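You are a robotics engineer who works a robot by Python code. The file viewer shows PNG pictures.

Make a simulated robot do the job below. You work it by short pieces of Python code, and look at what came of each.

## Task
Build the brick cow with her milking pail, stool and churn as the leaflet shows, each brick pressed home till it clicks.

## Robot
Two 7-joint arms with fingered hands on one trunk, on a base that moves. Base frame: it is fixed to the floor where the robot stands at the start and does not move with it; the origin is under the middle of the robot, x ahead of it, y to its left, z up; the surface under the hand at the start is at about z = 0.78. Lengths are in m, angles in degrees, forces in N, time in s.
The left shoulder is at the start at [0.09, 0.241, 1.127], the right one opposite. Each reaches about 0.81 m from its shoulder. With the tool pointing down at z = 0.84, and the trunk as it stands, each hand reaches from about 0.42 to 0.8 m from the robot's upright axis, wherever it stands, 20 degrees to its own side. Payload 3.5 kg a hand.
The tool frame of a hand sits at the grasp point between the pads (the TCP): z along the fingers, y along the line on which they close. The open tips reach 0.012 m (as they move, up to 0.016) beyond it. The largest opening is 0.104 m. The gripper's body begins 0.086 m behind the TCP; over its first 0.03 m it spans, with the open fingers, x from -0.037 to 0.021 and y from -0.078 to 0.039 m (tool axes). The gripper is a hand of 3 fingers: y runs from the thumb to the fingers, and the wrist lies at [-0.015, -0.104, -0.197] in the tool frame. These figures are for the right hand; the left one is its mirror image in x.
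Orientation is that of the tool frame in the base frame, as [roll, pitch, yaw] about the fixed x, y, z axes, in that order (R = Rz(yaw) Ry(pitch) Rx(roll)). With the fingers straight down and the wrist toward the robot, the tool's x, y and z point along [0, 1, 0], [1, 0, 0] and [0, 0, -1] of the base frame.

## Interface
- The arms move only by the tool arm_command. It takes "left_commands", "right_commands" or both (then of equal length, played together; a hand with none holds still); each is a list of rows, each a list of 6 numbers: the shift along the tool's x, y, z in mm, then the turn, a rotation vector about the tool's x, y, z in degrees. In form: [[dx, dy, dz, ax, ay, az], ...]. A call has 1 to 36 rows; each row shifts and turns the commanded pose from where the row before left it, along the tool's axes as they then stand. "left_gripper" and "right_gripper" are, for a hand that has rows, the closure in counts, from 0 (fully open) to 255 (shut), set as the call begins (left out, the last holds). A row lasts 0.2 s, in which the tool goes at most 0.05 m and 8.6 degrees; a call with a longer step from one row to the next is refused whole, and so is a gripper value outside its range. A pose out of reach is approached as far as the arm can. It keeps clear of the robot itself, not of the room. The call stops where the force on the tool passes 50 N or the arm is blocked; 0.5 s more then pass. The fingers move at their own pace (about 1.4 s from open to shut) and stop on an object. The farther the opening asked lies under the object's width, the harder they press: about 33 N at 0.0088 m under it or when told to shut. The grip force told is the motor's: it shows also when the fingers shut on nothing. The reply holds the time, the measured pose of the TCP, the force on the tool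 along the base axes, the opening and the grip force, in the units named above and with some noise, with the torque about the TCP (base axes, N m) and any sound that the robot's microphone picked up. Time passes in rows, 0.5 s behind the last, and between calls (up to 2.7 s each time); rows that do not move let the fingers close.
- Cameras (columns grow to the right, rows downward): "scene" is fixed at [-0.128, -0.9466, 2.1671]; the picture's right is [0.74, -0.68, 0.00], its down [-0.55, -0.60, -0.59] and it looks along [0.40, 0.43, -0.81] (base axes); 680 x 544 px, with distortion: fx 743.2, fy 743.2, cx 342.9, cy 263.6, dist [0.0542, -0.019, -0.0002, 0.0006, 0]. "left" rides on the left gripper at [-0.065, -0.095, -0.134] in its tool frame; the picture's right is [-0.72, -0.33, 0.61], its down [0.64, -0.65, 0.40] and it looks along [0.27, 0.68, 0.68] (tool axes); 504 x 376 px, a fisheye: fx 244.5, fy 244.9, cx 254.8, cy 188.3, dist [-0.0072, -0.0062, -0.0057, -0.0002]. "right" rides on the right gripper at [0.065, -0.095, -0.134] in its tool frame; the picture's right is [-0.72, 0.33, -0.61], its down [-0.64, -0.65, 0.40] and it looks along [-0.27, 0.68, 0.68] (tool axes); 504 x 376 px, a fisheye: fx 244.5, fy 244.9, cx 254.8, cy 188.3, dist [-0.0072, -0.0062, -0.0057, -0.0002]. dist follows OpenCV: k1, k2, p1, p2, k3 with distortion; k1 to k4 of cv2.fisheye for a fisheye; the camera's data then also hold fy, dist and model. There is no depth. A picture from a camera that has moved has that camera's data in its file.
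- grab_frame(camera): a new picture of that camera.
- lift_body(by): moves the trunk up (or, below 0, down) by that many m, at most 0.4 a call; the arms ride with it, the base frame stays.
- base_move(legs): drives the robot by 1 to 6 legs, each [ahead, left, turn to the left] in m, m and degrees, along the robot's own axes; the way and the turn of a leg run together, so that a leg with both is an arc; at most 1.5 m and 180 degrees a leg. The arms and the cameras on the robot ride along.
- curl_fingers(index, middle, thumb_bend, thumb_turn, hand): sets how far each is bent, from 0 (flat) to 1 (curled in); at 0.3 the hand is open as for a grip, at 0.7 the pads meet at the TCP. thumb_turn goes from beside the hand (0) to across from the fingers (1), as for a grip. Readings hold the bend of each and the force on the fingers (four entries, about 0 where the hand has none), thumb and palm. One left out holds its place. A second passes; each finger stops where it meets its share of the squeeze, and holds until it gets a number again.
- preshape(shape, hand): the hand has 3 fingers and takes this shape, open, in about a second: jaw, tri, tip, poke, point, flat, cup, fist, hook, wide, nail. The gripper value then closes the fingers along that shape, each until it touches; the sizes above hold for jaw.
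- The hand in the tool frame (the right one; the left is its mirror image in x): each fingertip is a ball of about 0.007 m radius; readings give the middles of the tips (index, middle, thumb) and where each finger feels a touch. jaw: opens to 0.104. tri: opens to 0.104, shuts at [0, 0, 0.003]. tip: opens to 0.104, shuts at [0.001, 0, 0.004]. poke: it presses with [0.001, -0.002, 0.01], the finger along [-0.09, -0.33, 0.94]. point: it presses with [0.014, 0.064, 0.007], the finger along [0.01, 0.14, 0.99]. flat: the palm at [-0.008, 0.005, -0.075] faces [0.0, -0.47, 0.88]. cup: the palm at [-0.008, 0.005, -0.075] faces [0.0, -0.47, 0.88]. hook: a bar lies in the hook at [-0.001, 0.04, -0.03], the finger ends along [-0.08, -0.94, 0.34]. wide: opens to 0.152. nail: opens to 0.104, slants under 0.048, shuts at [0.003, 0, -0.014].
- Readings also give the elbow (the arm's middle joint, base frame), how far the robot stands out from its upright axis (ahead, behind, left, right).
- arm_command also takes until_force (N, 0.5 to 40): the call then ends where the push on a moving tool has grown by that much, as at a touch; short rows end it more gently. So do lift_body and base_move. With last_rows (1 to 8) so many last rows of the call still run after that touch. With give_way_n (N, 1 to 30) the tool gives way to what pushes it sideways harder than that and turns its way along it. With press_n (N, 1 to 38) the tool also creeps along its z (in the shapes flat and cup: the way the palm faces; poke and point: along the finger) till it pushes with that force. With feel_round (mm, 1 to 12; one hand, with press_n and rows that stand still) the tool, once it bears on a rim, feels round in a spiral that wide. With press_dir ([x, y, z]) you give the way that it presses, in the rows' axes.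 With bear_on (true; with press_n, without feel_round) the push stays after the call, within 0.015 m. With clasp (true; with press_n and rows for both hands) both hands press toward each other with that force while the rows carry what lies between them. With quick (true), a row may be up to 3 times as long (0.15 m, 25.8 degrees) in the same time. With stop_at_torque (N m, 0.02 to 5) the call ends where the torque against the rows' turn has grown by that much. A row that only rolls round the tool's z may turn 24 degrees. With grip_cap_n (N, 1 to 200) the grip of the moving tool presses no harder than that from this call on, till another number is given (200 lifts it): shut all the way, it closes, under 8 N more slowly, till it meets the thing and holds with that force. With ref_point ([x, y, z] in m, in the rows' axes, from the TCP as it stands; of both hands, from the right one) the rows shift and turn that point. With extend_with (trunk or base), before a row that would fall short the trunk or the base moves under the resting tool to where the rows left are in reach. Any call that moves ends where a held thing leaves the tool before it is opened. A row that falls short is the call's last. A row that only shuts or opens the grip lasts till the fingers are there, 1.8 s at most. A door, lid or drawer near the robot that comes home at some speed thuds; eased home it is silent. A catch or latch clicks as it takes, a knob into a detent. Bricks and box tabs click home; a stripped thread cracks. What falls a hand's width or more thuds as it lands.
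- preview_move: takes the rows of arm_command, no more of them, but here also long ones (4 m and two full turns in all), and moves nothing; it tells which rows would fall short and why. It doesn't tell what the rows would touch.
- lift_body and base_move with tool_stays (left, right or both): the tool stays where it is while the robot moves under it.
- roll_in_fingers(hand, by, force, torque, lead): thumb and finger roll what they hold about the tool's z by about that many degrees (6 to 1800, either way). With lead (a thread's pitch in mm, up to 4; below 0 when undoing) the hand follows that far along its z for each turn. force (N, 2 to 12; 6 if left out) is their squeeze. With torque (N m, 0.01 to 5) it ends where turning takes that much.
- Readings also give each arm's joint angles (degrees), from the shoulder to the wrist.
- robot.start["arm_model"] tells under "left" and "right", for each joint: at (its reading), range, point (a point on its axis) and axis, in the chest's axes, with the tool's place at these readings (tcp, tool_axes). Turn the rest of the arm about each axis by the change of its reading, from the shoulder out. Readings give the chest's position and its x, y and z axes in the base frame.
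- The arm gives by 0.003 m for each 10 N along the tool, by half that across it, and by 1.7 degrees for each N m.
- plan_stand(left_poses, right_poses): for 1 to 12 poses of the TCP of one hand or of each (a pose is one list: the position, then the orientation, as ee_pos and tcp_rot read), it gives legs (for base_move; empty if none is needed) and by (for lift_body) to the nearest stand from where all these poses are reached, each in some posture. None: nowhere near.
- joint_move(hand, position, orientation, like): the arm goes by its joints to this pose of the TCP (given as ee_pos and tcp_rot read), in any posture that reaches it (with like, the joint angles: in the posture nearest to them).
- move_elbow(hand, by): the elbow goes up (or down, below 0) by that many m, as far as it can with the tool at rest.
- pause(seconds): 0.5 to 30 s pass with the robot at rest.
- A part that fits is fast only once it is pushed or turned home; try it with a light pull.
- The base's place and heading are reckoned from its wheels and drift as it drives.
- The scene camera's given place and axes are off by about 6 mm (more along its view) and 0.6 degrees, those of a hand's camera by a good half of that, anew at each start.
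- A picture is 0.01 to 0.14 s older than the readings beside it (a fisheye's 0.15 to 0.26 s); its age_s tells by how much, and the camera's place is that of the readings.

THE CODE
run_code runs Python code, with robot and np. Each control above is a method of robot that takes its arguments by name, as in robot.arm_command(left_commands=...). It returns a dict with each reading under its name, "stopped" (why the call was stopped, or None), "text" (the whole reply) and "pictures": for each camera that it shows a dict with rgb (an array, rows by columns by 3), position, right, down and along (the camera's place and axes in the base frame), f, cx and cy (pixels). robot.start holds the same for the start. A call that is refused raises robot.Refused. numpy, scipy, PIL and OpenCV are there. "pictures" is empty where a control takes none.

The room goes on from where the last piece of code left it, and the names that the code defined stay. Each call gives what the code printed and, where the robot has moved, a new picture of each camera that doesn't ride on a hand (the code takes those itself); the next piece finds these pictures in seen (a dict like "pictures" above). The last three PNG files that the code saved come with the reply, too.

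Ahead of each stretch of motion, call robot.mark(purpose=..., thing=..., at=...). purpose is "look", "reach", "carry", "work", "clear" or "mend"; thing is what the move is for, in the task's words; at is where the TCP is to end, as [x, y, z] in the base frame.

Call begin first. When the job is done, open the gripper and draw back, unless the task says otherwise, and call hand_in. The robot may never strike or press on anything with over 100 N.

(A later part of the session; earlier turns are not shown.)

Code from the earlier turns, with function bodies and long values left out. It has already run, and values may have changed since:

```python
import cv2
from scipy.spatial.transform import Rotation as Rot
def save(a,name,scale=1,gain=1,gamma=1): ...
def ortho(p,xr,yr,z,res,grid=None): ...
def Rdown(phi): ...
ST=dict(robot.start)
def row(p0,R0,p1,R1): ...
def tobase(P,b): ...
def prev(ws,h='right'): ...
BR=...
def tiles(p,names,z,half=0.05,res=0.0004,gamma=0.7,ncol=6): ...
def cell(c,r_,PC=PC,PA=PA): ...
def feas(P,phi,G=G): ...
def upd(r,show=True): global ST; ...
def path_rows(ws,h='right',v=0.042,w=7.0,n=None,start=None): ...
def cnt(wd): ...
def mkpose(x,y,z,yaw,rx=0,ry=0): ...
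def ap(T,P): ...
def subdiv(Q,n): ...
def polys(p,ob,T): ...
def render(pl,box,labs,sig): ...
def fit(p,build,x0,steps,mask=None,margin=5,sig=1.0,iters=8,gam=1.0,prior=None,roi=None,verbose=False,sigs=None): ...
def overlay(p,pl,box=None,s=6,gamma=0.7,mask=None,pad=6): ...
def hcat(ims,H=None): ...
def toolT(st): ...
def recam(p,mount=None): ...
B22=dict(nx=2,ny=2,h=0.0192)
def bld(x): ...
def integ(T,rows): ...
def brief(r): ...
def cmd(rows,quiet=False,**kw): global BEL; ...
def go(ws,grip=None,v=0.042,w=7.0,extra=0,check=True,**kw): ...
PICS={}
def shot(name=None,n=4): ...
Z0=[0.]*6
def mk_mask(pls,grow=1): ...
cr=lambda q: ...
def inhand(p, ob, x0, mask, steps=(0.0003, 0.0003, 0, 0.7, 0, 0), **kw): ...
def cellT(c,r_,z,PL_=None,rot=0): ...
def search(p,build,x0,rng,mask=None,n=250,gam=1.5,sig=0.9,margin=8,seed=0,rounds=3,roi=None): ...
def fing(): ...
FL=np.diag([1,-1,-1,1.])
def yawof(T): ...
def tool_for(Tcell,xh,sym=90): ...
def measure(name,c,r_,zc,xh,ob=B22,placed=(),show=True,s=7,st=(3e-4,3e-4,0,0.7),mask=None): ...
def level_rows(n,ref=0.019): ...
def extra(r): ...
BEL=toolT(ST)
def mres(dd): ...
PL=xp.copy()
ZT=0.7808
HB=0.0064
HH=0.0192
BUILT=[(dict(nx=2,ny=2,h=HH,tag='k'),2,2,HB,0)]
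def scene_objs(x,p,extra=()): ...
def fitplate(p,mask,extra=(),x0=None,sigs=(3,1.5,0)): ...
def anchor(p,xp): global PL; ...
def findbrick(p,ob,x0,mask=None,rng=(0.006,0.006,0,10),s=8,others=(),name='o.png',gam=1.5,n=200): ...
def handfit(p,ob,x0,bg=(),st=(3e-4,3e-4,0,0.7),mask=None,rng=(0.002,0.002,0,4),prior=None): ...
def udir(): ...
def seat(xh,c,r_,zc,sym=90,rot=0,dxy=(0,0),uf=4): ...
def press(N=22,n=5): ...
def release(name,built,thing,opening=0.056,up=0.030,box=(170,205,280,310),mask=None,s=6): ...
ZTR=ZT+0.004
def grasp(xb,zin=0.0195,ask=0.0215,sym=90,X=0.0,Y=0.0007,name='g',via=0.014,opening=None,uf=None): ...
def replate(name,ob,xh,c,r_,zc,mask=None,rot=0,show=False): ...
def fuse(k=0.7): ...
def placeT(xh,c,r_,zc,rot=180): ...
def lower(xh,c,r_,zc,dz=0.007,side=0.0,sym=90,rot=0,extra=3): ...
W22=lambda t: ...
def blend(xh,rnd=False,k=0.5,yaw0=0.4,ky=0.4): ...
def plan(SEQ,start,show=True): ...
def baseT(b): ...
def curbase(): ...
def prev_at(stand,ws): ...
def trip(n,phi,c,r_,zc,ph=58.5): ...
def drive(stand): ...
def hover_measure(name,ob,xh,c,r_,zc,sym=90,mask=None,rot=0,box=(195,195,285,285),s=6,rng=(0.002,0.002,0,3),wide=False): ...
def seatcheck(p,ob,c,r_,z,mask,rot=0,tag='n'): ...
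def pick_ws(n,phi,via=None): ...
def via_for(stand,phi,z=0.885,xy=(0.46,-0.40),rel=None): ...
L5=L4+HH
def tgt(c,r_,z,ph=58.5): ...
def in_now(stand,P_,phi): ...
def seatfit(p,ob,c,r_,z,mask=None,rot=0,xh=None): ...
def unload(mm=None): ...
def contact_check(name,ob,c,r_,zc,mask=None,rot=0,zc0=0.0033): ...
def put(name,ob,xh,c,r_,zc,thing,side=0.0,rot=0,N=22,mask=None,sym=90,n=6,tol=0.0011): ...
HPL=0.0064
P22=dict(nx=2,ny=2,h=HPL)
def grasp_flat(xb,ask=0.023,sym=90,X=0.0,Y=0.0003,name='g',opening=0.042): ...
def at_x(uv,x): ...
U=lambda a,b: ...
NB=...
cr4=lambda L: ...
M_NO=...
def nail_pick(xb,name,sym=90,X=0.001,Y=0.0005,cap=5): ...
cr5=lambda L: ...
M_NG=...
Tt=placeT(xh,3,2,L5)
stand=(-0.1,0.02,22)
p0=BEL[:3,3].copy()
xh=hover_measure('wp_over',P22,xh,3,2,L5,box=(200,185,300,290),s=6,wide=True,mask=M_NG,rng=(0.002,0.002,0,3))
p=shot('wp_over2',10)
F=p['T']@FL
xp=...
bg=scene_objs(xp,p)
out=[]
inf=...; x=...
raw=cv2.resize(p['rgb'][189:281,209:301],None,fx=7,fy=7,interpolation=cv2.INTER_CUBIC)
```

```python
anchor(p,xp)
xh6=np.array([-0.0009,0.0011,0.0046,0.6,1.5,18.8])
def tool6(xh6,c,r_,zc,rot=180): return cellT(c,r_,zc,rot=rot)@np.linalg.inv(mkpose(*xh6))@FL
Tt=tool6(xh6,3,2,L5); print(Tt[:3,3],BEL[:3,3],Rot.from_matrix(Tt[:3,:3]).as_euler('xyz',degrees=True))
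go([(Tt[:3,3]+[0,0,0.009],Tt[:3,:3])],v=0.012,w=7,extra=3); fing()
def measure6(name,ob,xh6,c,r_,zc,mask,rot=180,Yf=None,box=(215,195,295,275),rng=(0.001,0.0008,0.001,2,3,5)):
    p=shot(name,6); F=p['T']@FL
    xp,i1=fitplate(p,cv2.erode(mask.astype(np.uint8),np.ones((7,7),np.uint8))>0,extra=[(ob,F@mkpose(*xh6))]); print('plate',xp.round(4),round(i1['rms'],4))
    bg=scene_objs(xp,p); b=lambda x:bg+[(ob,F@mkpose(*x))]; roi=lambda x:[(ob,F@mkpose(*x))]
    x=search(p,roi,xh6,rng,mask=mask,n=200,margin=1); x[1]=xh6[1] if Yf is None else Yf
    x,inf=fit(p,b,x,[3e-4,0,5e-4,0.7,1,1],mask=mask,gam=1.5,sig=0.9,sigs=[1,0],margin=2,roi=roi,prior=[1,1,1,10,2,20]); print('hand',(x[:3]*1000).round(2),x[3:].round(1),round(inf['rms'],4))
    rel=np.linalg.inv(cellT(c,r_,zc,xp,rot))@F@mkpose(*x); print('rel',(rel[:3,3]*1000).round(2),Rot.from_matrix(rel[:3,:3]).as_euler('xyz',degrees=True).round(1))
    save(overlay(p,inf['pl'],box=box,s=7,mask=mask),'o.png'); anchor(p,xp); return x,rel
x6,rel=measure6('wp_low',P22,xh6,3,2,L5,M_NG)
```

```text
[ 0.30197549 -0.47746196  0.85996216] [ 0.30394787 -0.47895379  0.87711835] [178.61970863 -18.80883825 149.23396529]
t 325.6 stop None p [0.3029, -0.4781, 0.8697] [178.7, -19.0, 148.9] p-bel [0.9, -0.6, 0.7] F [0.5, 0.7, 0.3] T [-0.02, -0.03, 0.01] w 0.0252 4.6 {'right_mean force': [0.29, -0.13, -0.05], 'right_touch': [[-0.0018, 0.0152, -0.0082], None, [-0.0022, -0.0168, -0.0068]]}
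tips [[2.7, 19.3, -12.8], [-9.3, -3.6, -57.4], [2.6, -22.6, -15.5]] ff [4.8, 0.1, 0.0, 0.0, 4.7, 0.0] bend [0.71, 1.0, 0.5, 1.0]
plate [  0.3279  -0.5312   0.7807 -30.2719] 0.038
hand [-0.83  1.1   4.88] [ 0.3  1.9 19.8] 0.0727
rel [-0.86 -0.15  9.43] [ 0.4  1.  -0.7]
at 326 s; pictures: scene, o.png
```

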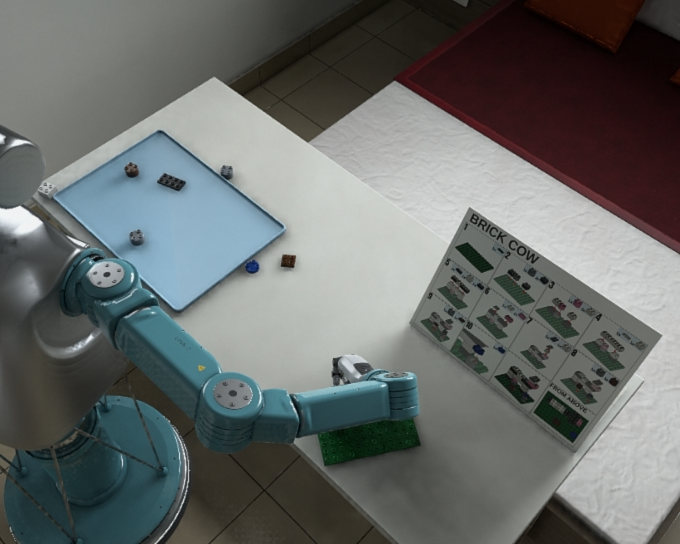

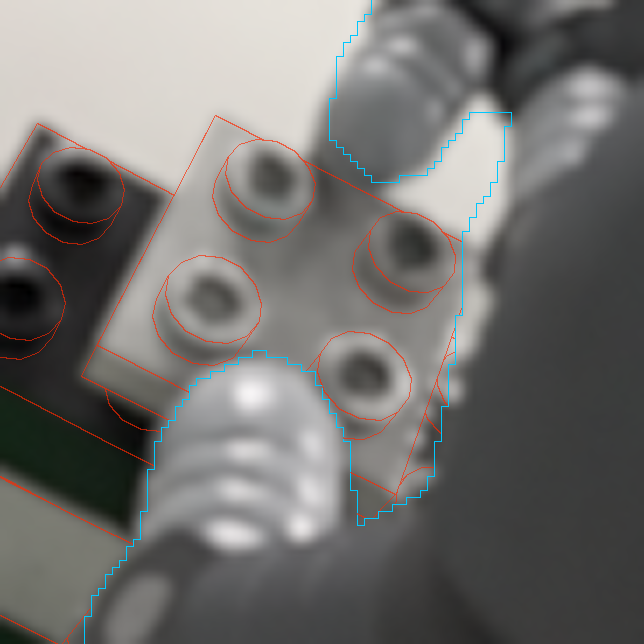

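```python
def seat6(xh6,c,r_,zc,rot=180,uf=3):
    Tt=tool6(xh6,c,r_,zc,rot); h0=BEL[2,3]-Tt[2,3]
    r0=row(BEL[:3,3],BEL[:3,:3],Tt[:3,3]+[0,0,h0-0.001],Tt[:3,:3]); dn=list(map(float,Tt[:3,:3].T@[0,0,-1.6]))+[0,0,0]
    r=cmd([r0,Z0]+[dn]*int(np.ceil((h0+0.002)/0.0016)),until_force=uf,quiet=True)
    print('seat:',(r['stopped'] or '')[:18],'h0',round(h0*1000,1),'F',r['right_contact_force'],'heard',r.get('heard'),r.get('right_touch')); fing()
xh6=np.array([-0.00085,0.0011,0.0048,0.4,1.6,19.3])
seat6(xh6,3,2,L5)
x6,rel=measure6('wp_seat',P22,xh6,3,2,L5,M_NG)
```

```text
seat: stopped in row 7 ( h0 9.3 F [-0.7, 0.5, 0.7] heard None [[-0.0018, 0.0148, -0.0078], None, [-0.0016, -0.017, -0.0066]]
tips [[2.7, 19.3, -12.8], [-9.3, -3.6, -57.4], [2.6, -22.6, -15.5]] ff [5.2, 0.0, 0.0, 0.0, 5.2, 0.0] bend [0.71, 1.0, 0.5, 1.0]
plate [  0.3279  -0.5308   0.7818 -30.8045] 0.037
hand [-0.97  1.1   4.76] [ 0.8  4.2 18.8] 0.0747
rel [0.14 0.77 4.44] [ 2.6 -0.6  0.7]
at 328 s; pictures: scene, o.png
```

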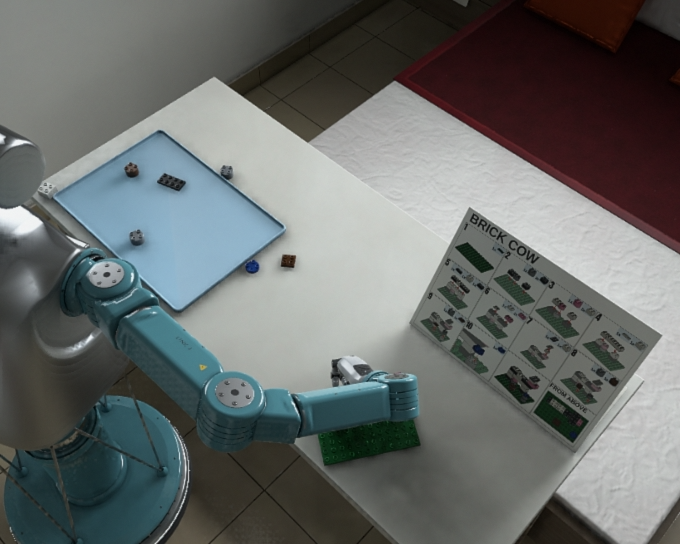

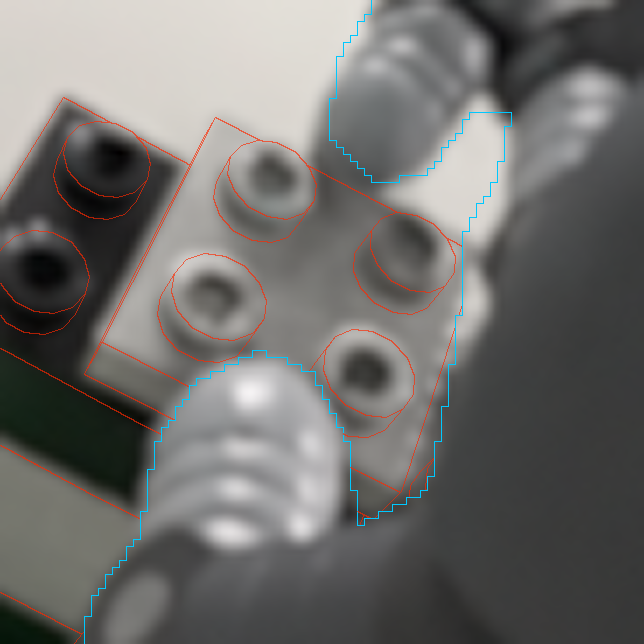

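```python
robot.mark(purpose='work',thing='white 2x2 plate (back)',at=[float(v) for v in BEL[:3,3]-[0,0,0.004]])
def pdown(): return [float(v) for v in BEL[:3,:3].T@[0,0,-1.]]
sh=BEL[:3,:3].T@(cellT(3,2,L5,rot=180)[:3,:3]@[0,-0.5,0])
r=cmd([list(map(float,sh))+[0,0,0]]+[Z0]*4,press_n=7,press_dir=pdown()); fing()
x6,rel=measure6('wp_p1',P22,xh6,3,2,L5,M_NG)
```

```text
t 328.7 stop None p [0.302, -0.4765, 0.8612] [178.5, -19.4, 149.5] p-bel [0.7, 0.1, -3.1] F [-1.6, -1.0, 7.3] T [0.01, -0.03, -0.01] w 0.0256 5.2 {'right_mean force': [-0.48, -1.09, 5.67], 'right_touch': [[-0.0011, 0.0154, -0.0083], None, [-0.0011, -0.0165, -0.0087]]}
tips [[2.7, 20.6, -12.7], [-9.3, -3.6, -57.4], [2.6, -22.6, -15.5]] ff [7.8, 0.0, 0.1, 0.0, 8.8, 0.1] bend [0.71, 1.0, 0.5, 1.0]
plate [  0.3285  -0.5302   0.779  -30.9823] 0.0374
hand [-0.75  1.1   5.1 ] [-0.5  3.6 18.3] 0.0739
rel [-0.02  0.83  3.56] [ 2.4 -1.1 -0.5]
at 329 s; pictures: scene, o.png
```

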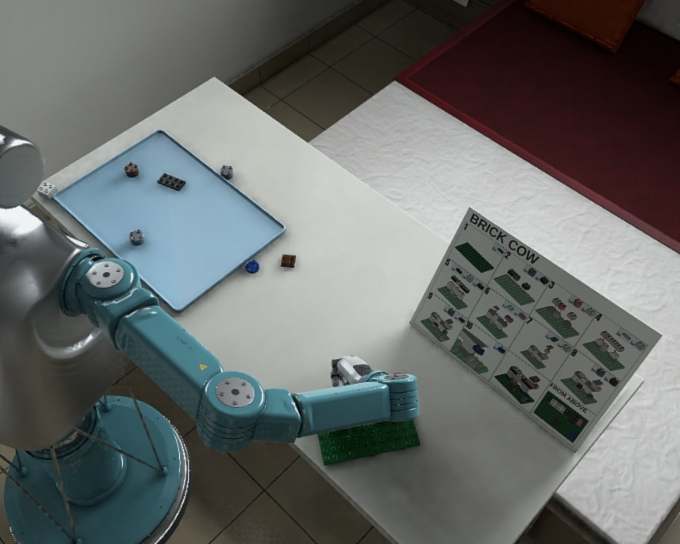

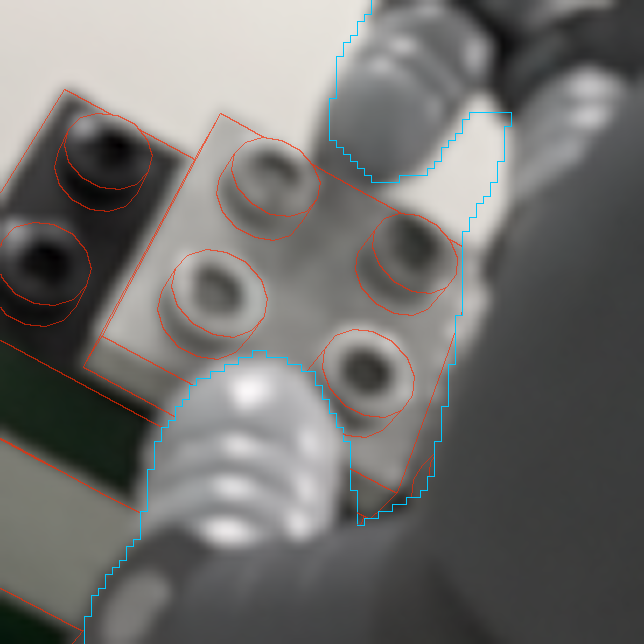

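```python
r=cmd([Z0]*7,press_n=20,press_dir=pdown(),grip_cap_n=16); fing()
x6,rel=measure6('wp_p2',P22,x6,3,2,L5,M_NG)
```

```text
t 330.5 stop None p [0.3038, -0.4765, 0.8564] [178.2, -19.4, 149.9] p-bel [1.8, 0.0, -6.6] F [-2.7, -1.4, 17.9] T [-0.08, -0.07, 0.03] w 0.0273 16.4 {'right_mean force': [-1.43, -2.32, 14.25], 'right_touch': [[-0.0014, 0.0146, -0.0096], None, [0.0004, -0.0167, -0.0072]], 'heard': 'click'}
tips [[1.7, 20.5, -14.7], [-9.2, -2.7, -58.7], [2.7, -22.6, -14.7]] ff [21.5, 0.1, 0.1, 0.1, 23.3, 0.1] bend [0.72, 1.0, 0.5, 1.0]
plate [  0.3304  -0.5309   0.7803 -30.7236] 0.0381
hand [-0.18  1.1   7.26] [-0.7  3.9 18.2] 0.0814
rel [ 0.06  0.16 -0.32] [ 2.4 -1.2 -0.6]
at 331 s; pictures: scene, o.png
```

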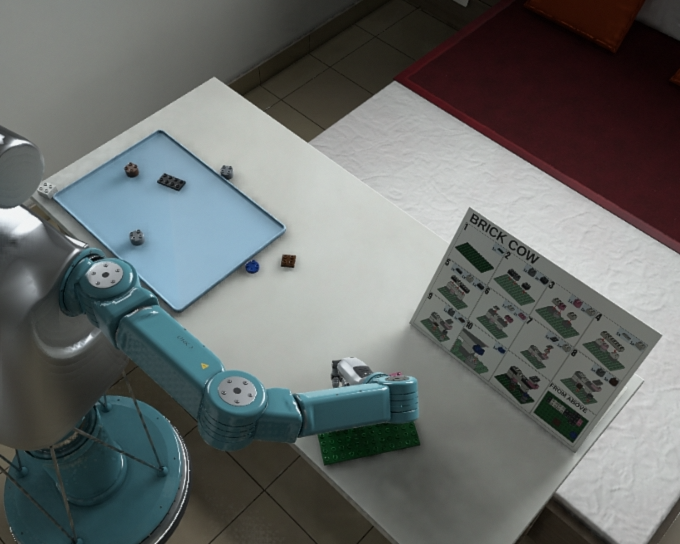

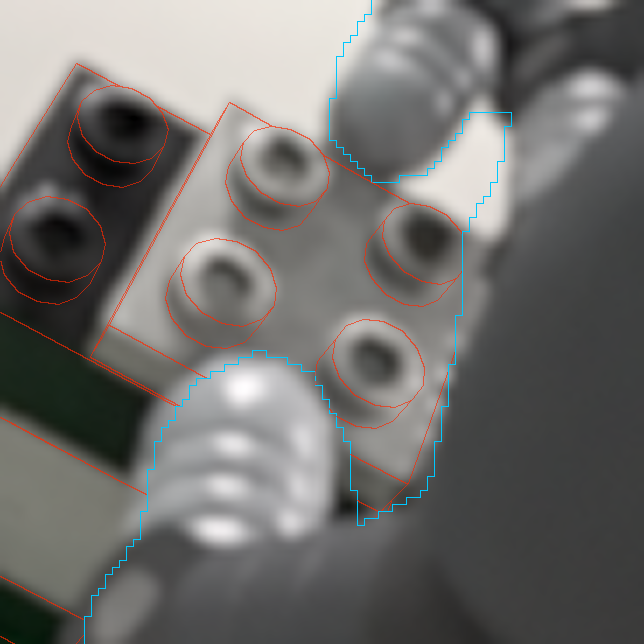

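```python
def release_nail(name,built,thing,phi,up=0.03,box=(180,200,300,310)):
    robot.mark(purpose='clear',thing=thing,at=[float(v) for v in BEL[:3,3]+[0,0,up]])
    f=ST['right_contact_force'][2]
    if f>3:
        u=list(map(float,BEL[:3,:3].T@[0,0,0.43*f/2]))+[0,0,0]; cmd([u]*2,quiet=True); BEL[:]=toolT(ST)
    p0=BEL[:3,3].copy()
    rows=[Z0,Z0]+path_rows([(p0+[0,0,0.014],BEL[:3,:3]),(p0+[0,0,up],Rdown(phi))],v=0.015,start=(p0,BEL[:3,:3]))
    cmd(rows,right_gripper=cnt(0.044),grip_cap_n=200); BEL[:]=toolT(ST)
    p=shot(name); ob,c,r_,z,rot=built
    xp,b=seatfit(p,ob,c,r_,z,mask=M_NO,rot=rot); BUILT.append(built)
    save(overlay(p,[q for o,T in scene_objs(xp,p) for q in polys(p,o,T)],box=box,s=4,mask=M_NO),'o.png'); anchor(p,xp); BEL[:]=toolT(ST)
release_nail('wp_done',({**P22,'tag':'w'},3,2,L5,0),'white 2x2 plate (back)',59.5,up=0.045)
robot.mark(purpose='reach',thing='white 2x2 brick (head)',at=[0.188,0.435,0.798])
upd(robot.preshape(shape='jaw',hand='right'),show=False)
stand=(-0.09,0.08,55)
go([(BEL[:3,3]+[0.05,0.07,0.008],Rdown(52)),([0.43,-0.22,0.895],Rdown(18)),in_now(stand,[0.19,0.435,0.865],17)],v=0.046,grip=cnt(0.056))
drive(stand)
go([([0.19,0.435,0.84],Rdown(17))],v=0.025,extra=3); fuse(); fing()
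p=shot('we_hov'); xb=findbrick(p,B22,[0.189,0.436,ZT,17],name='o2.png',s=5,rng=(0.01,0.01,0,10),n=400); print(ST['right_joint angles'])
save(ortho(p,(0.12,0.26),(0.36,0.50),0.793,0.0003,0.02),'o3.png')
```

```text
t 334.1 stop None p [0.3015, -0.4752, 0.9032] [-180.0, 0.0, 149.4] p-bel [-1.2, 1.0, 0.6] F [-0.1, 0.0, 0.7] T [-0.03, 0.0, 0.01] w 0.0444 0.1 {}
plate [  0.3284  -0.5305   0.7825 -30.4178]
off [ 0.    0.   -0.77] [0.] 0.0774
off [-1.    0.12  0.  ] [-0.41] 0.0614
tool above home plane 37.5
t 339.4 stop None p [0.3269, 0.1559, 0.8626] [-179.8, 0.2, 73.7] p-bel [1.1, -1.0, -2.4] F [-0.1, 0.2, 0.4] T [0.0, 0.0, -0.01] w 0.0554 0.1 {}
base [-0.0866, 0.0813, 55.0] None t 341.4 tool [0.1932, 0.4348, 0.8624] [-179.8, 0.2, 106.6] 0.0554
t 342.7 stop None p [0.1901, 0.4354, 0.8407] [179.9, -0.1, 107.2] p-bel [0.1, 0.4, 0.7] F [-0.2, 0.9, -0.4] T [0.0, -0.01, 0.01] w 0.0554 0.1 {'right_mean force': [-0.09, 0.42, -0.17]}
tips [[5.9, 35.7, 3.8], [-10.9, 35.1, 3.5], [0.7, -36.6, 3.9]] ff [0.0, 0.0, 0.1, 0.1, 0.0, 0.1] bend [0.49, 0.48, 0.5, 1.0]
brick [ 0.194   0.4336  0.7808 19.9644] rms 0.052 sd [1.000e-04 1.000e-04 0.000e+00 2.377e-01]
[100.1, 5.5, -105.1, 108.2, 60.7, -105.3, 141.1]
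at 343 s; pictures: scene, o.png, o2.png, o3.png
```

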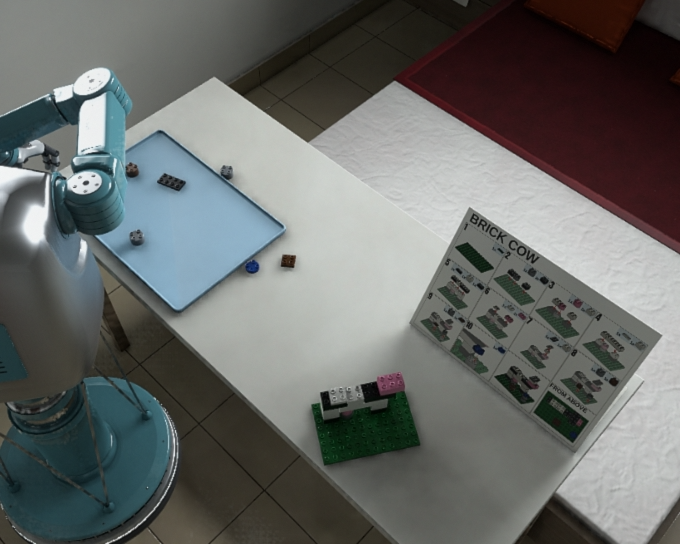

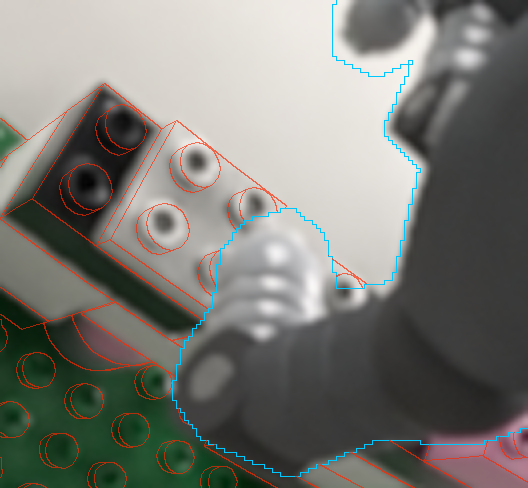

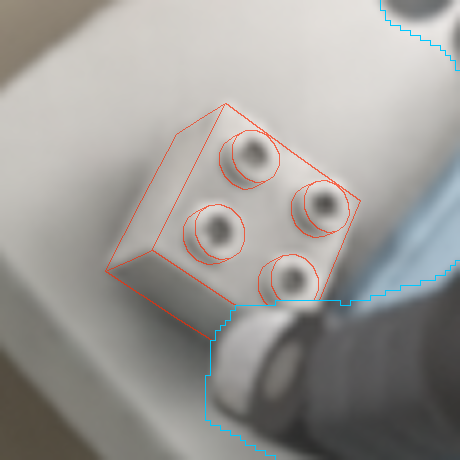

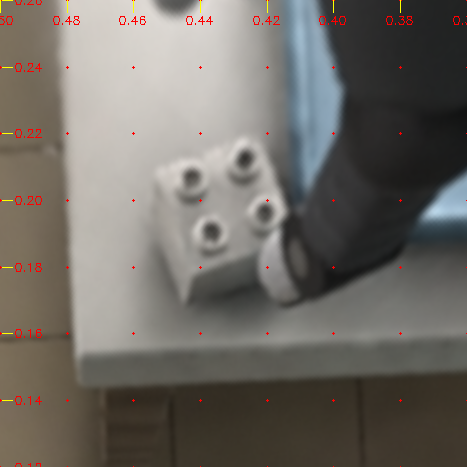

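```python
L6=L5+HH; L7=L6+HH
def pw(n,phi,z=0.797): x,y=BR[n]; return [([x,y,0.86],phi),([x,y,z],phi),([x,y,0.87],phi)]
for stand in [(-0.08,0.03,28),(-0.09,0.0,28),(-0.08,0.0,22),(-0.1,-0.02,30)]:
    V=lambda ph,z=0.9:[([0.5,-0.15,z],ph)]
    start=[(ap(baseT(stand),[0.46,-0.25,0.9]).tolist(),stand[2]+10)]
    res={}
    res['head']=prev_at(stand,start+tgt(9,2,L6+0.012))
    res['bp']=prev_at(stand,start+pw('bp',22,0.775)+V(0,0.92)+tgt(9,2,L7-0.012,-31))
    res['brR']=prev_at(stand,start+pw('brR',20)+V(-5)+tgt(6,6,HB+0.015,-31))
    res['grey2']=prev_at(stand,start+pw('grey2',123)+V(40)+tgt(11,6,HB+0.015,-31))
    res['grey2b']=prev_at(stand,start+pw('grey2',33))
    res['grey3']=prev_at(stand,start+pw('grey3',72))
    res['grey3b']=prev_at(stand,start+pw('grey3',-18))
    print(stand,{k:(v[:5] if v.startswith('every') else v[28:95]) for k,v in res.items()})
```

```text
(-0.08, 0.03, 28) {'head': 'every', 'bp': 'every', 'brR': 'every', 'grey2': 'every', 'grey2b': 'every', 'grey3': 'every', 'grey3b': 'every'}
(-0.09, 0.0, 28) {'head': 'every', 'bp': 'every', 'brR': 'every', 'grey2': ' row 2, 3, 4 (row 2: the arm is stretched; short by 0.004 m and 1.0', 'grey2b': 'every', 'grey3': 'every', 'grey3b': 'every'}
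(-0.08, 0.0, 22) {'head': 'every', 'bp': 'every', 'brR': 'every', 'grey2': ' row 2, 3, 4 (row 2: the arm is stretched; short by 0.015 m and 5.0', 'grey2b': 'every', 'grey3': 'every', 'grey3b': 'every'}
(-0.1, -0.02, 30) {'head': 'every', 'bp': 'every', 'brR': 'every', 'grey2': ' row 2, 3, 4 (row 2: the arm is stretched; short by 0.011 m and 4.0', 'grey2b': 'every', 'grey3': 'every', 'grey3b': 'every'}
at 343 s; pictures: scene
```

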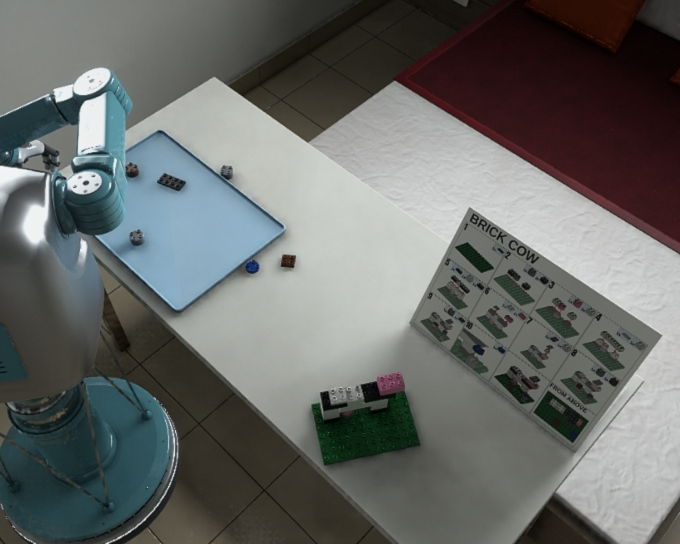

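```python
p=grasp(xb,zin=0.017,name='we_grip',opening=0.046)
xh=np.array([0,0,-0.0165,0.4])
Tt=placeT(xh,9,2,L6)
robot.mark(purpose='carry',thing='white 2x2 brick (head)',at=[float(v) for v in Tt[:3,3]])
stand=(-0.08,0.03,29)
p0=BEL[:3,3].copy()
go([(p0+[0.003,-0.001,0.035],BEL[:3,:3]),([0.35,0.33,0.875],Rdown(40)),in_now(stand,[0.48,-0.25,0.92],50)],v=0.046); fing()
drive(stand)
go([(Tt[:3,3]+[0.02,0.045,0.032],Tt[:3,:3]),(Tt[:3,3]+[0,0,0.018],Tt[:3,:3])],extra=3); fing(); fuse()
xh=hover_measure('we_over',B22,xh,9,2,L6,s=5,wide=True)
```

```text
t 344.1 stop None p [0.1954, 0.4327, 0.7969] [-179.8, 0.3, 109.8] p-bel [0.7, -1.1, -0.9] F [0.7, -0.2, -0.8] T [0.02, -0.02, 0.01] w 0.047 0.1 {}
t 345.2 stop None p [0.1955, 0.4326, 0.797] [-179.8, 0.2, 109.8] p-bel [0.8, -1.2, -0.8] F [-0.5, -0.5, -0.7] T [-0.03, -0.01, 0.0] w 0.0261 27.9 {'right_mean force': [-0.12, 0.18, -0.03], 'right_touch': [[0.0059, 0.0171, 0.0026], [-0.0123, 0.0159, 0.0029], [-0.0003, -0.0148, 0.0021]]}
tips [[4.5, 21.1, 2.9], [-11.7, 20.2, 2.6], [1.3, -19.0, 2.0]] ff [19.2, 9.9, 0.1, 0.0, 29.2, 0.0] bend [0.6, 0.6, 0.59, 1.0]
t 348.6 stop None p [0.5395, 0.0759, 0.9179] [179.9, -0.1, 166.1] p-bel [0.1, -0.5, -2.1] F [0.1, -0.1, 0.1] T [-0.04, 0.02, 0.0] w 0.0272 20.3 {'right_touch': [[0.0057, 0.0159, 0.0026], [-0.0104, 0.0163, 0.0028], [0.0001, -0.015, 0.0026]]}
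tips [[6.8, 19.2, 2.1], [-11.2, 20.4, 3.4], [-0.1, -20.5, 2.3]] ff [12.4, 6.3, 0.0, 0.0, 18.5, 0.0] bend [0.6, 0.6, 0.59, 1.0]
base [-0.0848, 0.0292, 29.0] None t 350.6 tool [0.4792, -0.2484, 0.9173] [-180.0, -0.2, 140.1] 0.0272
t 353.0 stop None p [0.3849, -0.5268, 0.9181] [-179.9, 0.3, 149.0] p-bel [-1.0, 0.4, 0.4] F [-0.2, 0.0, -0.1] T [0.01, -0.03, -0.01] w 0.0272 20.2 {'right_mean force': [0.04, -0.29, 0.03], 'right_touch': [[0.0062, 0.0159, 0.0024], [-0.0108, 0.0165, 0.0033], [-0.0002, -0.0155, 0.002]]}
tips [[6.8, 19.2, 2.1], [-11.2, 20.4, 3.4], [-0.1, -20.5, 2.3]] ff [12.4, 6.3, 0.0, 0.0, 18.5, 0.0] bend [0.61, 0.6, 0.59, 1.0]
plate [  0.326   -0.5315   0.7804 -31.3361] 0.0464
hand [ -1.05  -2.45 -16.5 ] [0.16] rms 0.0638
rel [ 1.29  5.15 18.63] 0.5
at 353 s; pictures: scene, o.png
```

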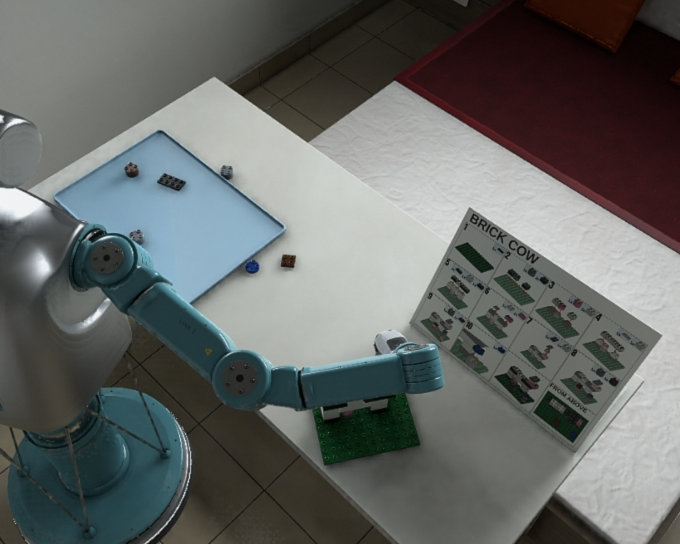

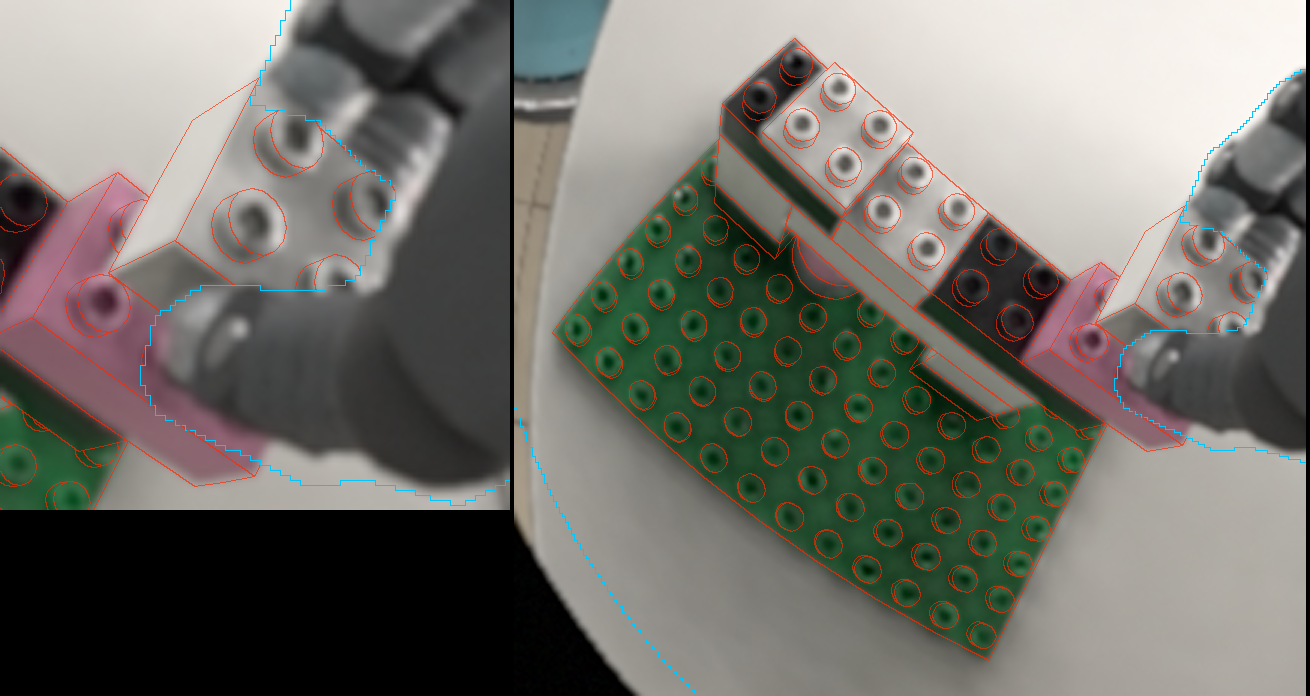

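```python
def toY(xh,Y):
    dY=Y-xh[1]; dz=dY/0.72; return np.array(xh,float)+[0.35*dz,dY,dz,0]
xh=toY(xh,-0.0009); xh[3]=0.25; print(xh)
r=put('we_low',B22,xh,9,2,L6,'white 2x2 brick (head)')
```

```text
[-0.000296   -0.0009     -0.01435406  0.25      ]
plate [  0.3249  -0.5318   0.7813 -31.2756] 0.043 rel [0.83 0.78 7.01] -0.06
seat: stopped in row 6 ( h0 7.0 reading dz -1.4 F [-0.1, 0.1, 0.7] heard None
contact: off [0.82 0.22] -0.39 tool above home 18.5 rms 0.0531
t 357.8 stop None p [0.3824, -0.5297, 0.8969] [179.7, 0.0, 148.6] p-bel [-1.0, 1.3, -4.8] F [-2.9, -1.2, 20.1] T [-0.01, 0.02, 0.04] w 0.0285 26.2 {'right_mean force': [-0.83, -2.13, 14.51], 'right_touch': [[0.006, 0.0149, 0.0031], [-0.0111, 0.0145, 0.0035], [0.0002, -0.0165, 0.0022]], 'heard': 'click'}
tips [[5.4, 19.6, 2.9], [-11.0, 20.6, 2.7], [0.7, -20.7, 1.7]] ff [15.5, 7.9, 0.1, 0.0, 26.3, 0.1] bend [0.62, 0.61, 0.58, 1.0]
at 358 s; pictures: scene
```

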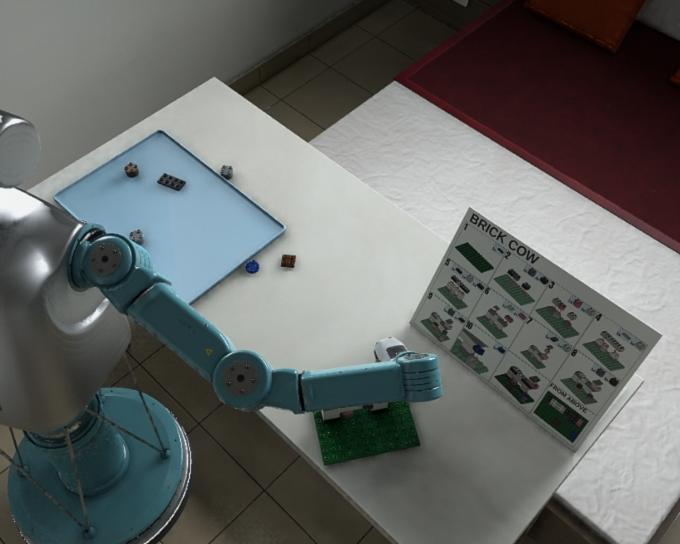

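```python
release('we_done',(W22('w'),9,2,L6,0),'white 2x2 brick (head)',s=4,up=0.035); BEL[:]=toolT(ST)
P24=dict(nx=4,ny=2,h=HPL)
robot.mark(purpose='reach',thing='black 2x4 plate (ears)',at=[0.425,0.259,0.777])
upd(robot.preshape(shape='nail',hand='right'),show=False)
go([(BEL[:3,3]+[0.045,0.08,0.0],Rdown(54)),([0.52,-0.1,0.89],Rdown(38)),([0.45,0.2,0.84],Rdown(25)),([0.424,0.258,0.806],Rdown(22))],v=0.046,grip=cnt(0.042),extra=3); fuse(); fing()
p=shot('bp_hov',6); xb=findbrick(p,P24,[0.425,0.259,ZTR,112],name='o2.png',s=5,rng=(0.008,0.008,0,6),n=500,mask=M_NO)
```

```text
t 361.1 stop None p [0.3836, -0.5302, 0.9305] [179.7, 0.0, 148.8] p-bel [0.9, 0.4, -2.0] F [0.0, 0.0, -0.2] T [0.01, -0.01, -0.02] w 0.0547 0.1 {}
plate [  0.3268  -0.5319   0.7816 -31.4292] 0.0451
off [0.27 0.21 0.  ] 0.1
off [0.   0.   0.33] 0.0
t 367.0 stop None p [0.4236, 0.2588, 0.806] [-179.7, 0.2, 112.0] p-bel [-0.4, 0.8, 0.0] F [-0.2, 0.7, -0.6] T [0.01, 0.05, 0.02] w 0.0421 0.1 {'right_mean force': [0.03, 0.06, -0.02]}
tips [[0.8, 28.1, -13.7], [-9.1, -4.6, -46.4], [1.3, -28.7, -15.0]] ff [0.0, 0.1, 0.1, 0.0, 0.0, 0.0] bend [0.63, 0.93, 0.42, 1.0]
brick [  0.4291   0.2517   0.7848 108.8416] rms 0.0676 sd [1.000e-04 1.000e-04 0.000e+00 1.876e-01]
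at 367 s; pictures: scene, o.png, o2.png
```

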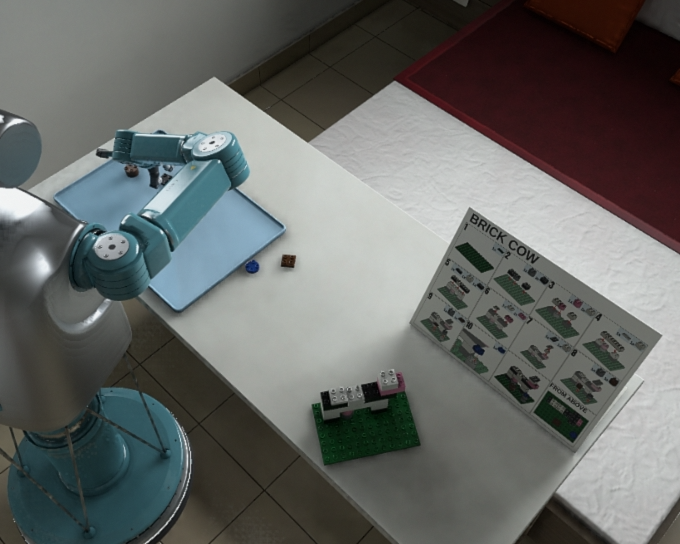

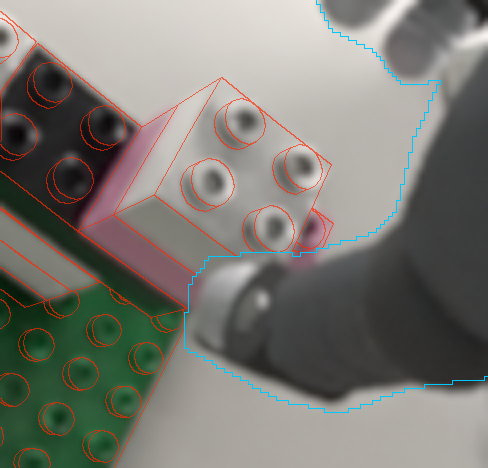

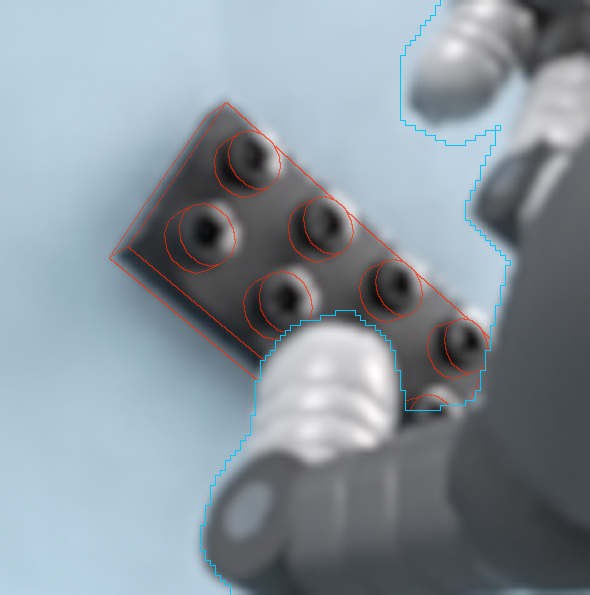

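```python
xb[3]=109.5
p0,p=nail_pick(xb,'bp_pinch',sym=180,X=-0.0005)
robot.mark(purpose='carry',thing='black 2x4 plate (ears)',at=[0.384,-0.53,0.896])
r=cmd([[0,0,-8,0,0,0]]*3+[Z0]*2); BEL[:]=toolT(ST); fing()
p=shot('bp_l',6)
x6,inf=handfit(p,P24,[0,0.0007,0.006,0,0,0],mask=M_NG,st=(3e-4,3e-4,6e-4,0.7,1,1),rng=(0.002,0.001,0.002,2,2,10))
save(overlay(p,inf['pl'],box=(195,175,300,285),s=6,mask=M_NG),'o.png')
```

```text
t 369.2 stop None p [0.4294, 0.2513, 0.7796] [179.9, -0.2, 109.6] p-bel [0.0, -1.1, -1.2] F [-0.3, -0.4, 2.9] T [0.07, -0.05, -0.04] w 0.0427 0.1 {'right_mean force': [0.15, -0.13, 1.23], 'right_touch': [[0.0044, 0.0243, -0.0064], None, None]}
tips [[0.8, 28.1, -13.7], [-9.1, -4.6, -46.4], [1.3, -28.7, -15.0]] ff [2.5, 0.0, 0.0, 0.1, 0.0, 0.0] bend [0.64, 0.93, 0.42, 1.0]
t 370.7 stop None p [0.429, 0.2514, 0.7792] [179.9, -0.1, 109.5] p-bel [-0.4, 0.1, -0.4] F [-0.1, 0.8, 2.9] T [0.01, 0.01, -0.01] w 0.0284 4.8 {'right_mean force': [0.57, -0.11, 3.18], 'right_touch': [[0.0009, 0.0154, -0.0109], None, [0.0001, -0.0161, -0.0098]]}
tips [[2.1, 20.1, -14.0], [-8.6, -3.7, -50.5], [1.8, -22.1, -14.5]] ff [6.0, 0.0, 0.0, 0.0, 6.1, 0.1] bend [0.71, 0.96, 0.5, 1.0]
t 371.9 stop None p [0.4285, 0.2508, 0.8027] [179.9, -0.1, 109.5] p-bel [-0.5, -0.5, -0.5] F [0.2, -0.4, -0.5] T [0.0, 0.05, 0.0] w 0.0277 5.1 {'right_mean force': [-0.2, -0.19, -0.37], 'right_touch': [[0.0013, 0.0157, -0.0108], None, [0.0, -0.0154, -0.0101]]}
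tips [[3.2, 20.9, -14.3], [-8.8, -2.9, -57.2], [1.8, -22.1, -14.5]] ff [4.8, 0.0, 0.0, 0.0, 4.7, 0.0] bend [0.71, 1.0, 0.5, 1.0]
hand [ 0.58 -2.56  4.77] [ 1.31 -0.28  2.83] rms 0.0504
at 372 s; pictures: scene, o.png
```

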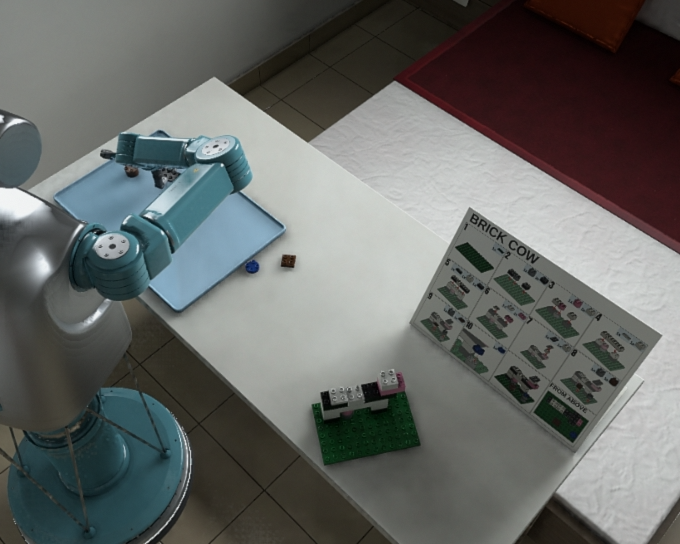

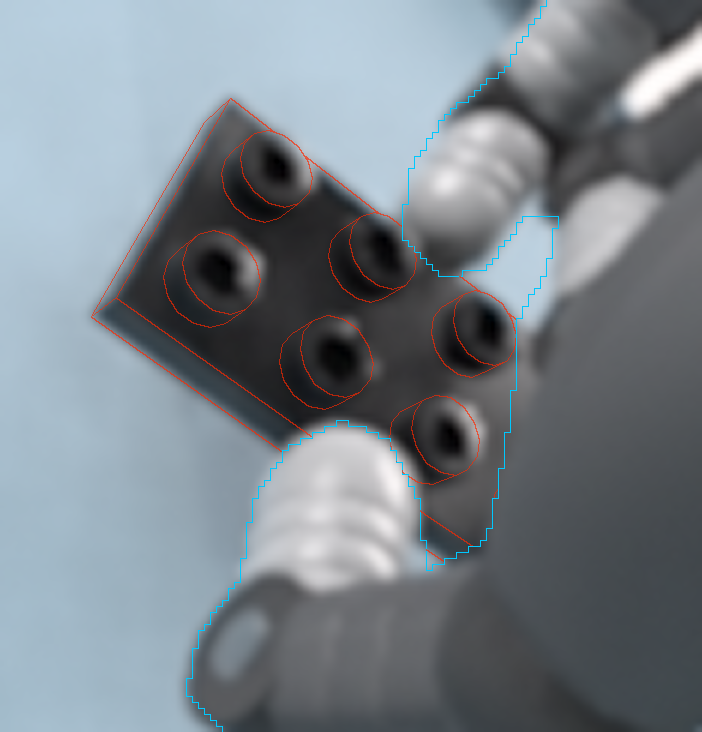

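```python
xh6=np.array([0.0012,0.0003,0.007,1.0,0,3])
Tt=tool6(np.r_[xh6[:4],0,0],9,2,L7,rot=90); print(Tt[:3,3],yawof(Tt))
p0=BEL[:3,3].copy()
go([(p0+[0.004,-0.012,0.03],BEL[:3,:3]),([0.53,0.0,0.875],Rdown(4)),([0.49,-0.30,0.925],Rdown(-18)),(Tt[:3,3]+[0.015,0.035,0.034],Tt[:3,:3]),(Tt[:3,3]+[0,0,0.024],Tt[:3,:3])],v=0.044,extra=3); fing(); fuse(); print(ST['right_joint angles'])
def Yfing():
    t=np.array(ST['right_fingertips']); tc=ST['right_touch']; return -0.5*((t[0,1]+t[2,1])/2+(tc[0][1]+tc[2][1])/2)
print('Yf',Yfing())
xh6[4:]=[0,10]
x6,rel=measure6('bp_over',P24,xh6,9,2,L7,M_NG,rot=90,Yf=Yfing(),box=(185,175,300,300),rng=(0.002,0.001,0.003,2,2,14))
```

```text
[ 0.38402087 -0.53076783  0.8954    ] 57.570827485545585
t 377.1 stop None p [0.3847, -0.5311, 0.9172] [-179.6, 0.2, 57.4] p-bel [0.7, -0.3, -2.2] F [-0.4, 0.6, -0.4] T [-0.02, -0.01, 0.05] w 0.0272 4.9 {'right_mean force': [-0.17, -0.11, 0.01], 'right_touch': [[0.0005, 0.016, -0.0112], None, [-0.0005, -0.0162, -0.0096]]}
tips [[3.2, 20.9, -14.3], [-8.8, -2.9, -57.2], [1.8, -22.1, -14.5]] ff [4.4, 0.0, 0.0, 0.1, 4.3, 0.1] bend [0.71, 1.0, 0.5, 1.0]
[118.5, 142.6, -90.7, 106.2, 64.3, -69.6, 25.0]
Yf 0.0003500000000000005
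plate [  0.3263  -0.5317   0.7815 -31.3447] 0.0694
hand [1.11 0.35 8.42] [0.4 2.7 7.4] 0.0376
rel [ 1.000e-02 -1.110e+00  2.322e+01] [ 3.1  7.6 -0.8]
at 377 s; pictures: scene, o.png
```

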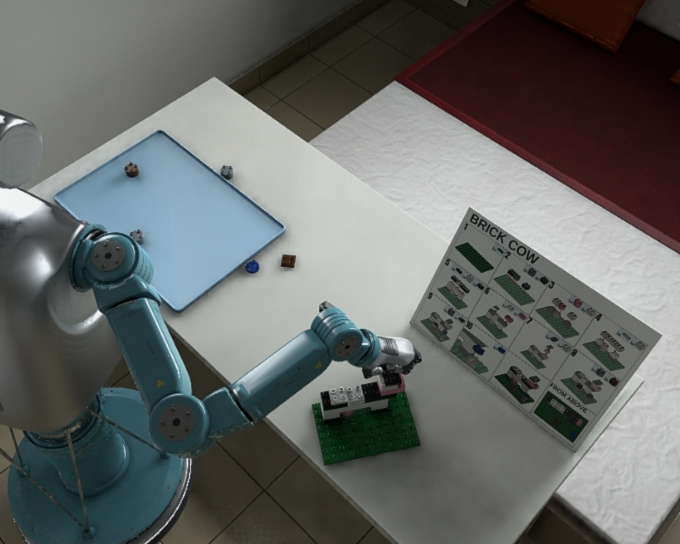

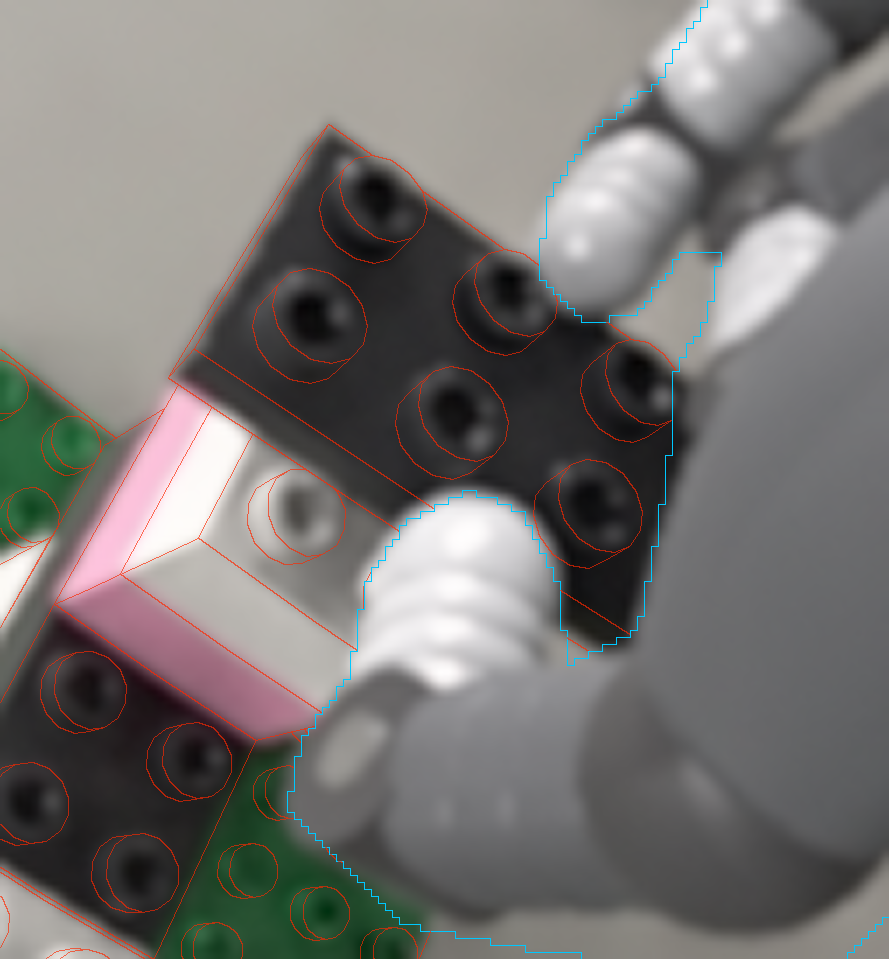

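```python
xh6=x6.copy(); xh6[4]=1.5
Tt=tool6(xh6,9,2,L7,rot=90)
go([(Tt[:3,3]+[0,0,0.009],Tt[:3,:3])],v=0.012,extra=3); fing(); print('Yf',Yfing())
x6,rel=measure6('bp_low',P24,xh6,9,2,L7,M_NG,rot=90,Yf=Yfing(),box=(185,175,300,300),rng=(0.001,0.001,0.001,1.5,2,4))
p=PICS['bp_low']; save(overlay(p,[q for o,T in scene_objs(np.r_[PL[:2],ZT-(BEL[2,3]-p['T'][2,3]),PL[3]],p) for q in polys(p,o,T)],box=(110,230,350,376),s=4,mask=M_NG),'o2.png')
```

```text
t 378.4 stop None p [0.3839, -0.5294, 0.9029] [178.3, -7.8, 58.8] p-bel [-0.5, 0.2, -0.0] F [0.8, 0.6, 0.3] T [0.02, 0.02, 0.0] w 0.0272 4.7 {'right_mean force': [-0.05, -0.05, -0.09], 'right_touch': [[-0.0006, 0.0161, -0.01], None, [0.0005, -0.016, -0.0102]]}
tips [[3.2, 20.9, -14.3], [-8.8, -2.9, -57.2], [1.8, -22.1, -14.5]] ff [4.3, 0.1, 0.0, 0.1, 4.2, 0.0] bend [0.71, 1.0, 0.5, 1.0]
Yf 0.00027500000000000094
plate [  0.3267  -0.533    0.7816 -31.4949] 0.0654
hand [1.19 0.28 8.23] [0.9 3.  7.4] 0.0344
rel [1.17 1.08 7.99] [ 1.4 -0.   0.7]
at 378 s; pictures: scene, o.png, o2.png
```

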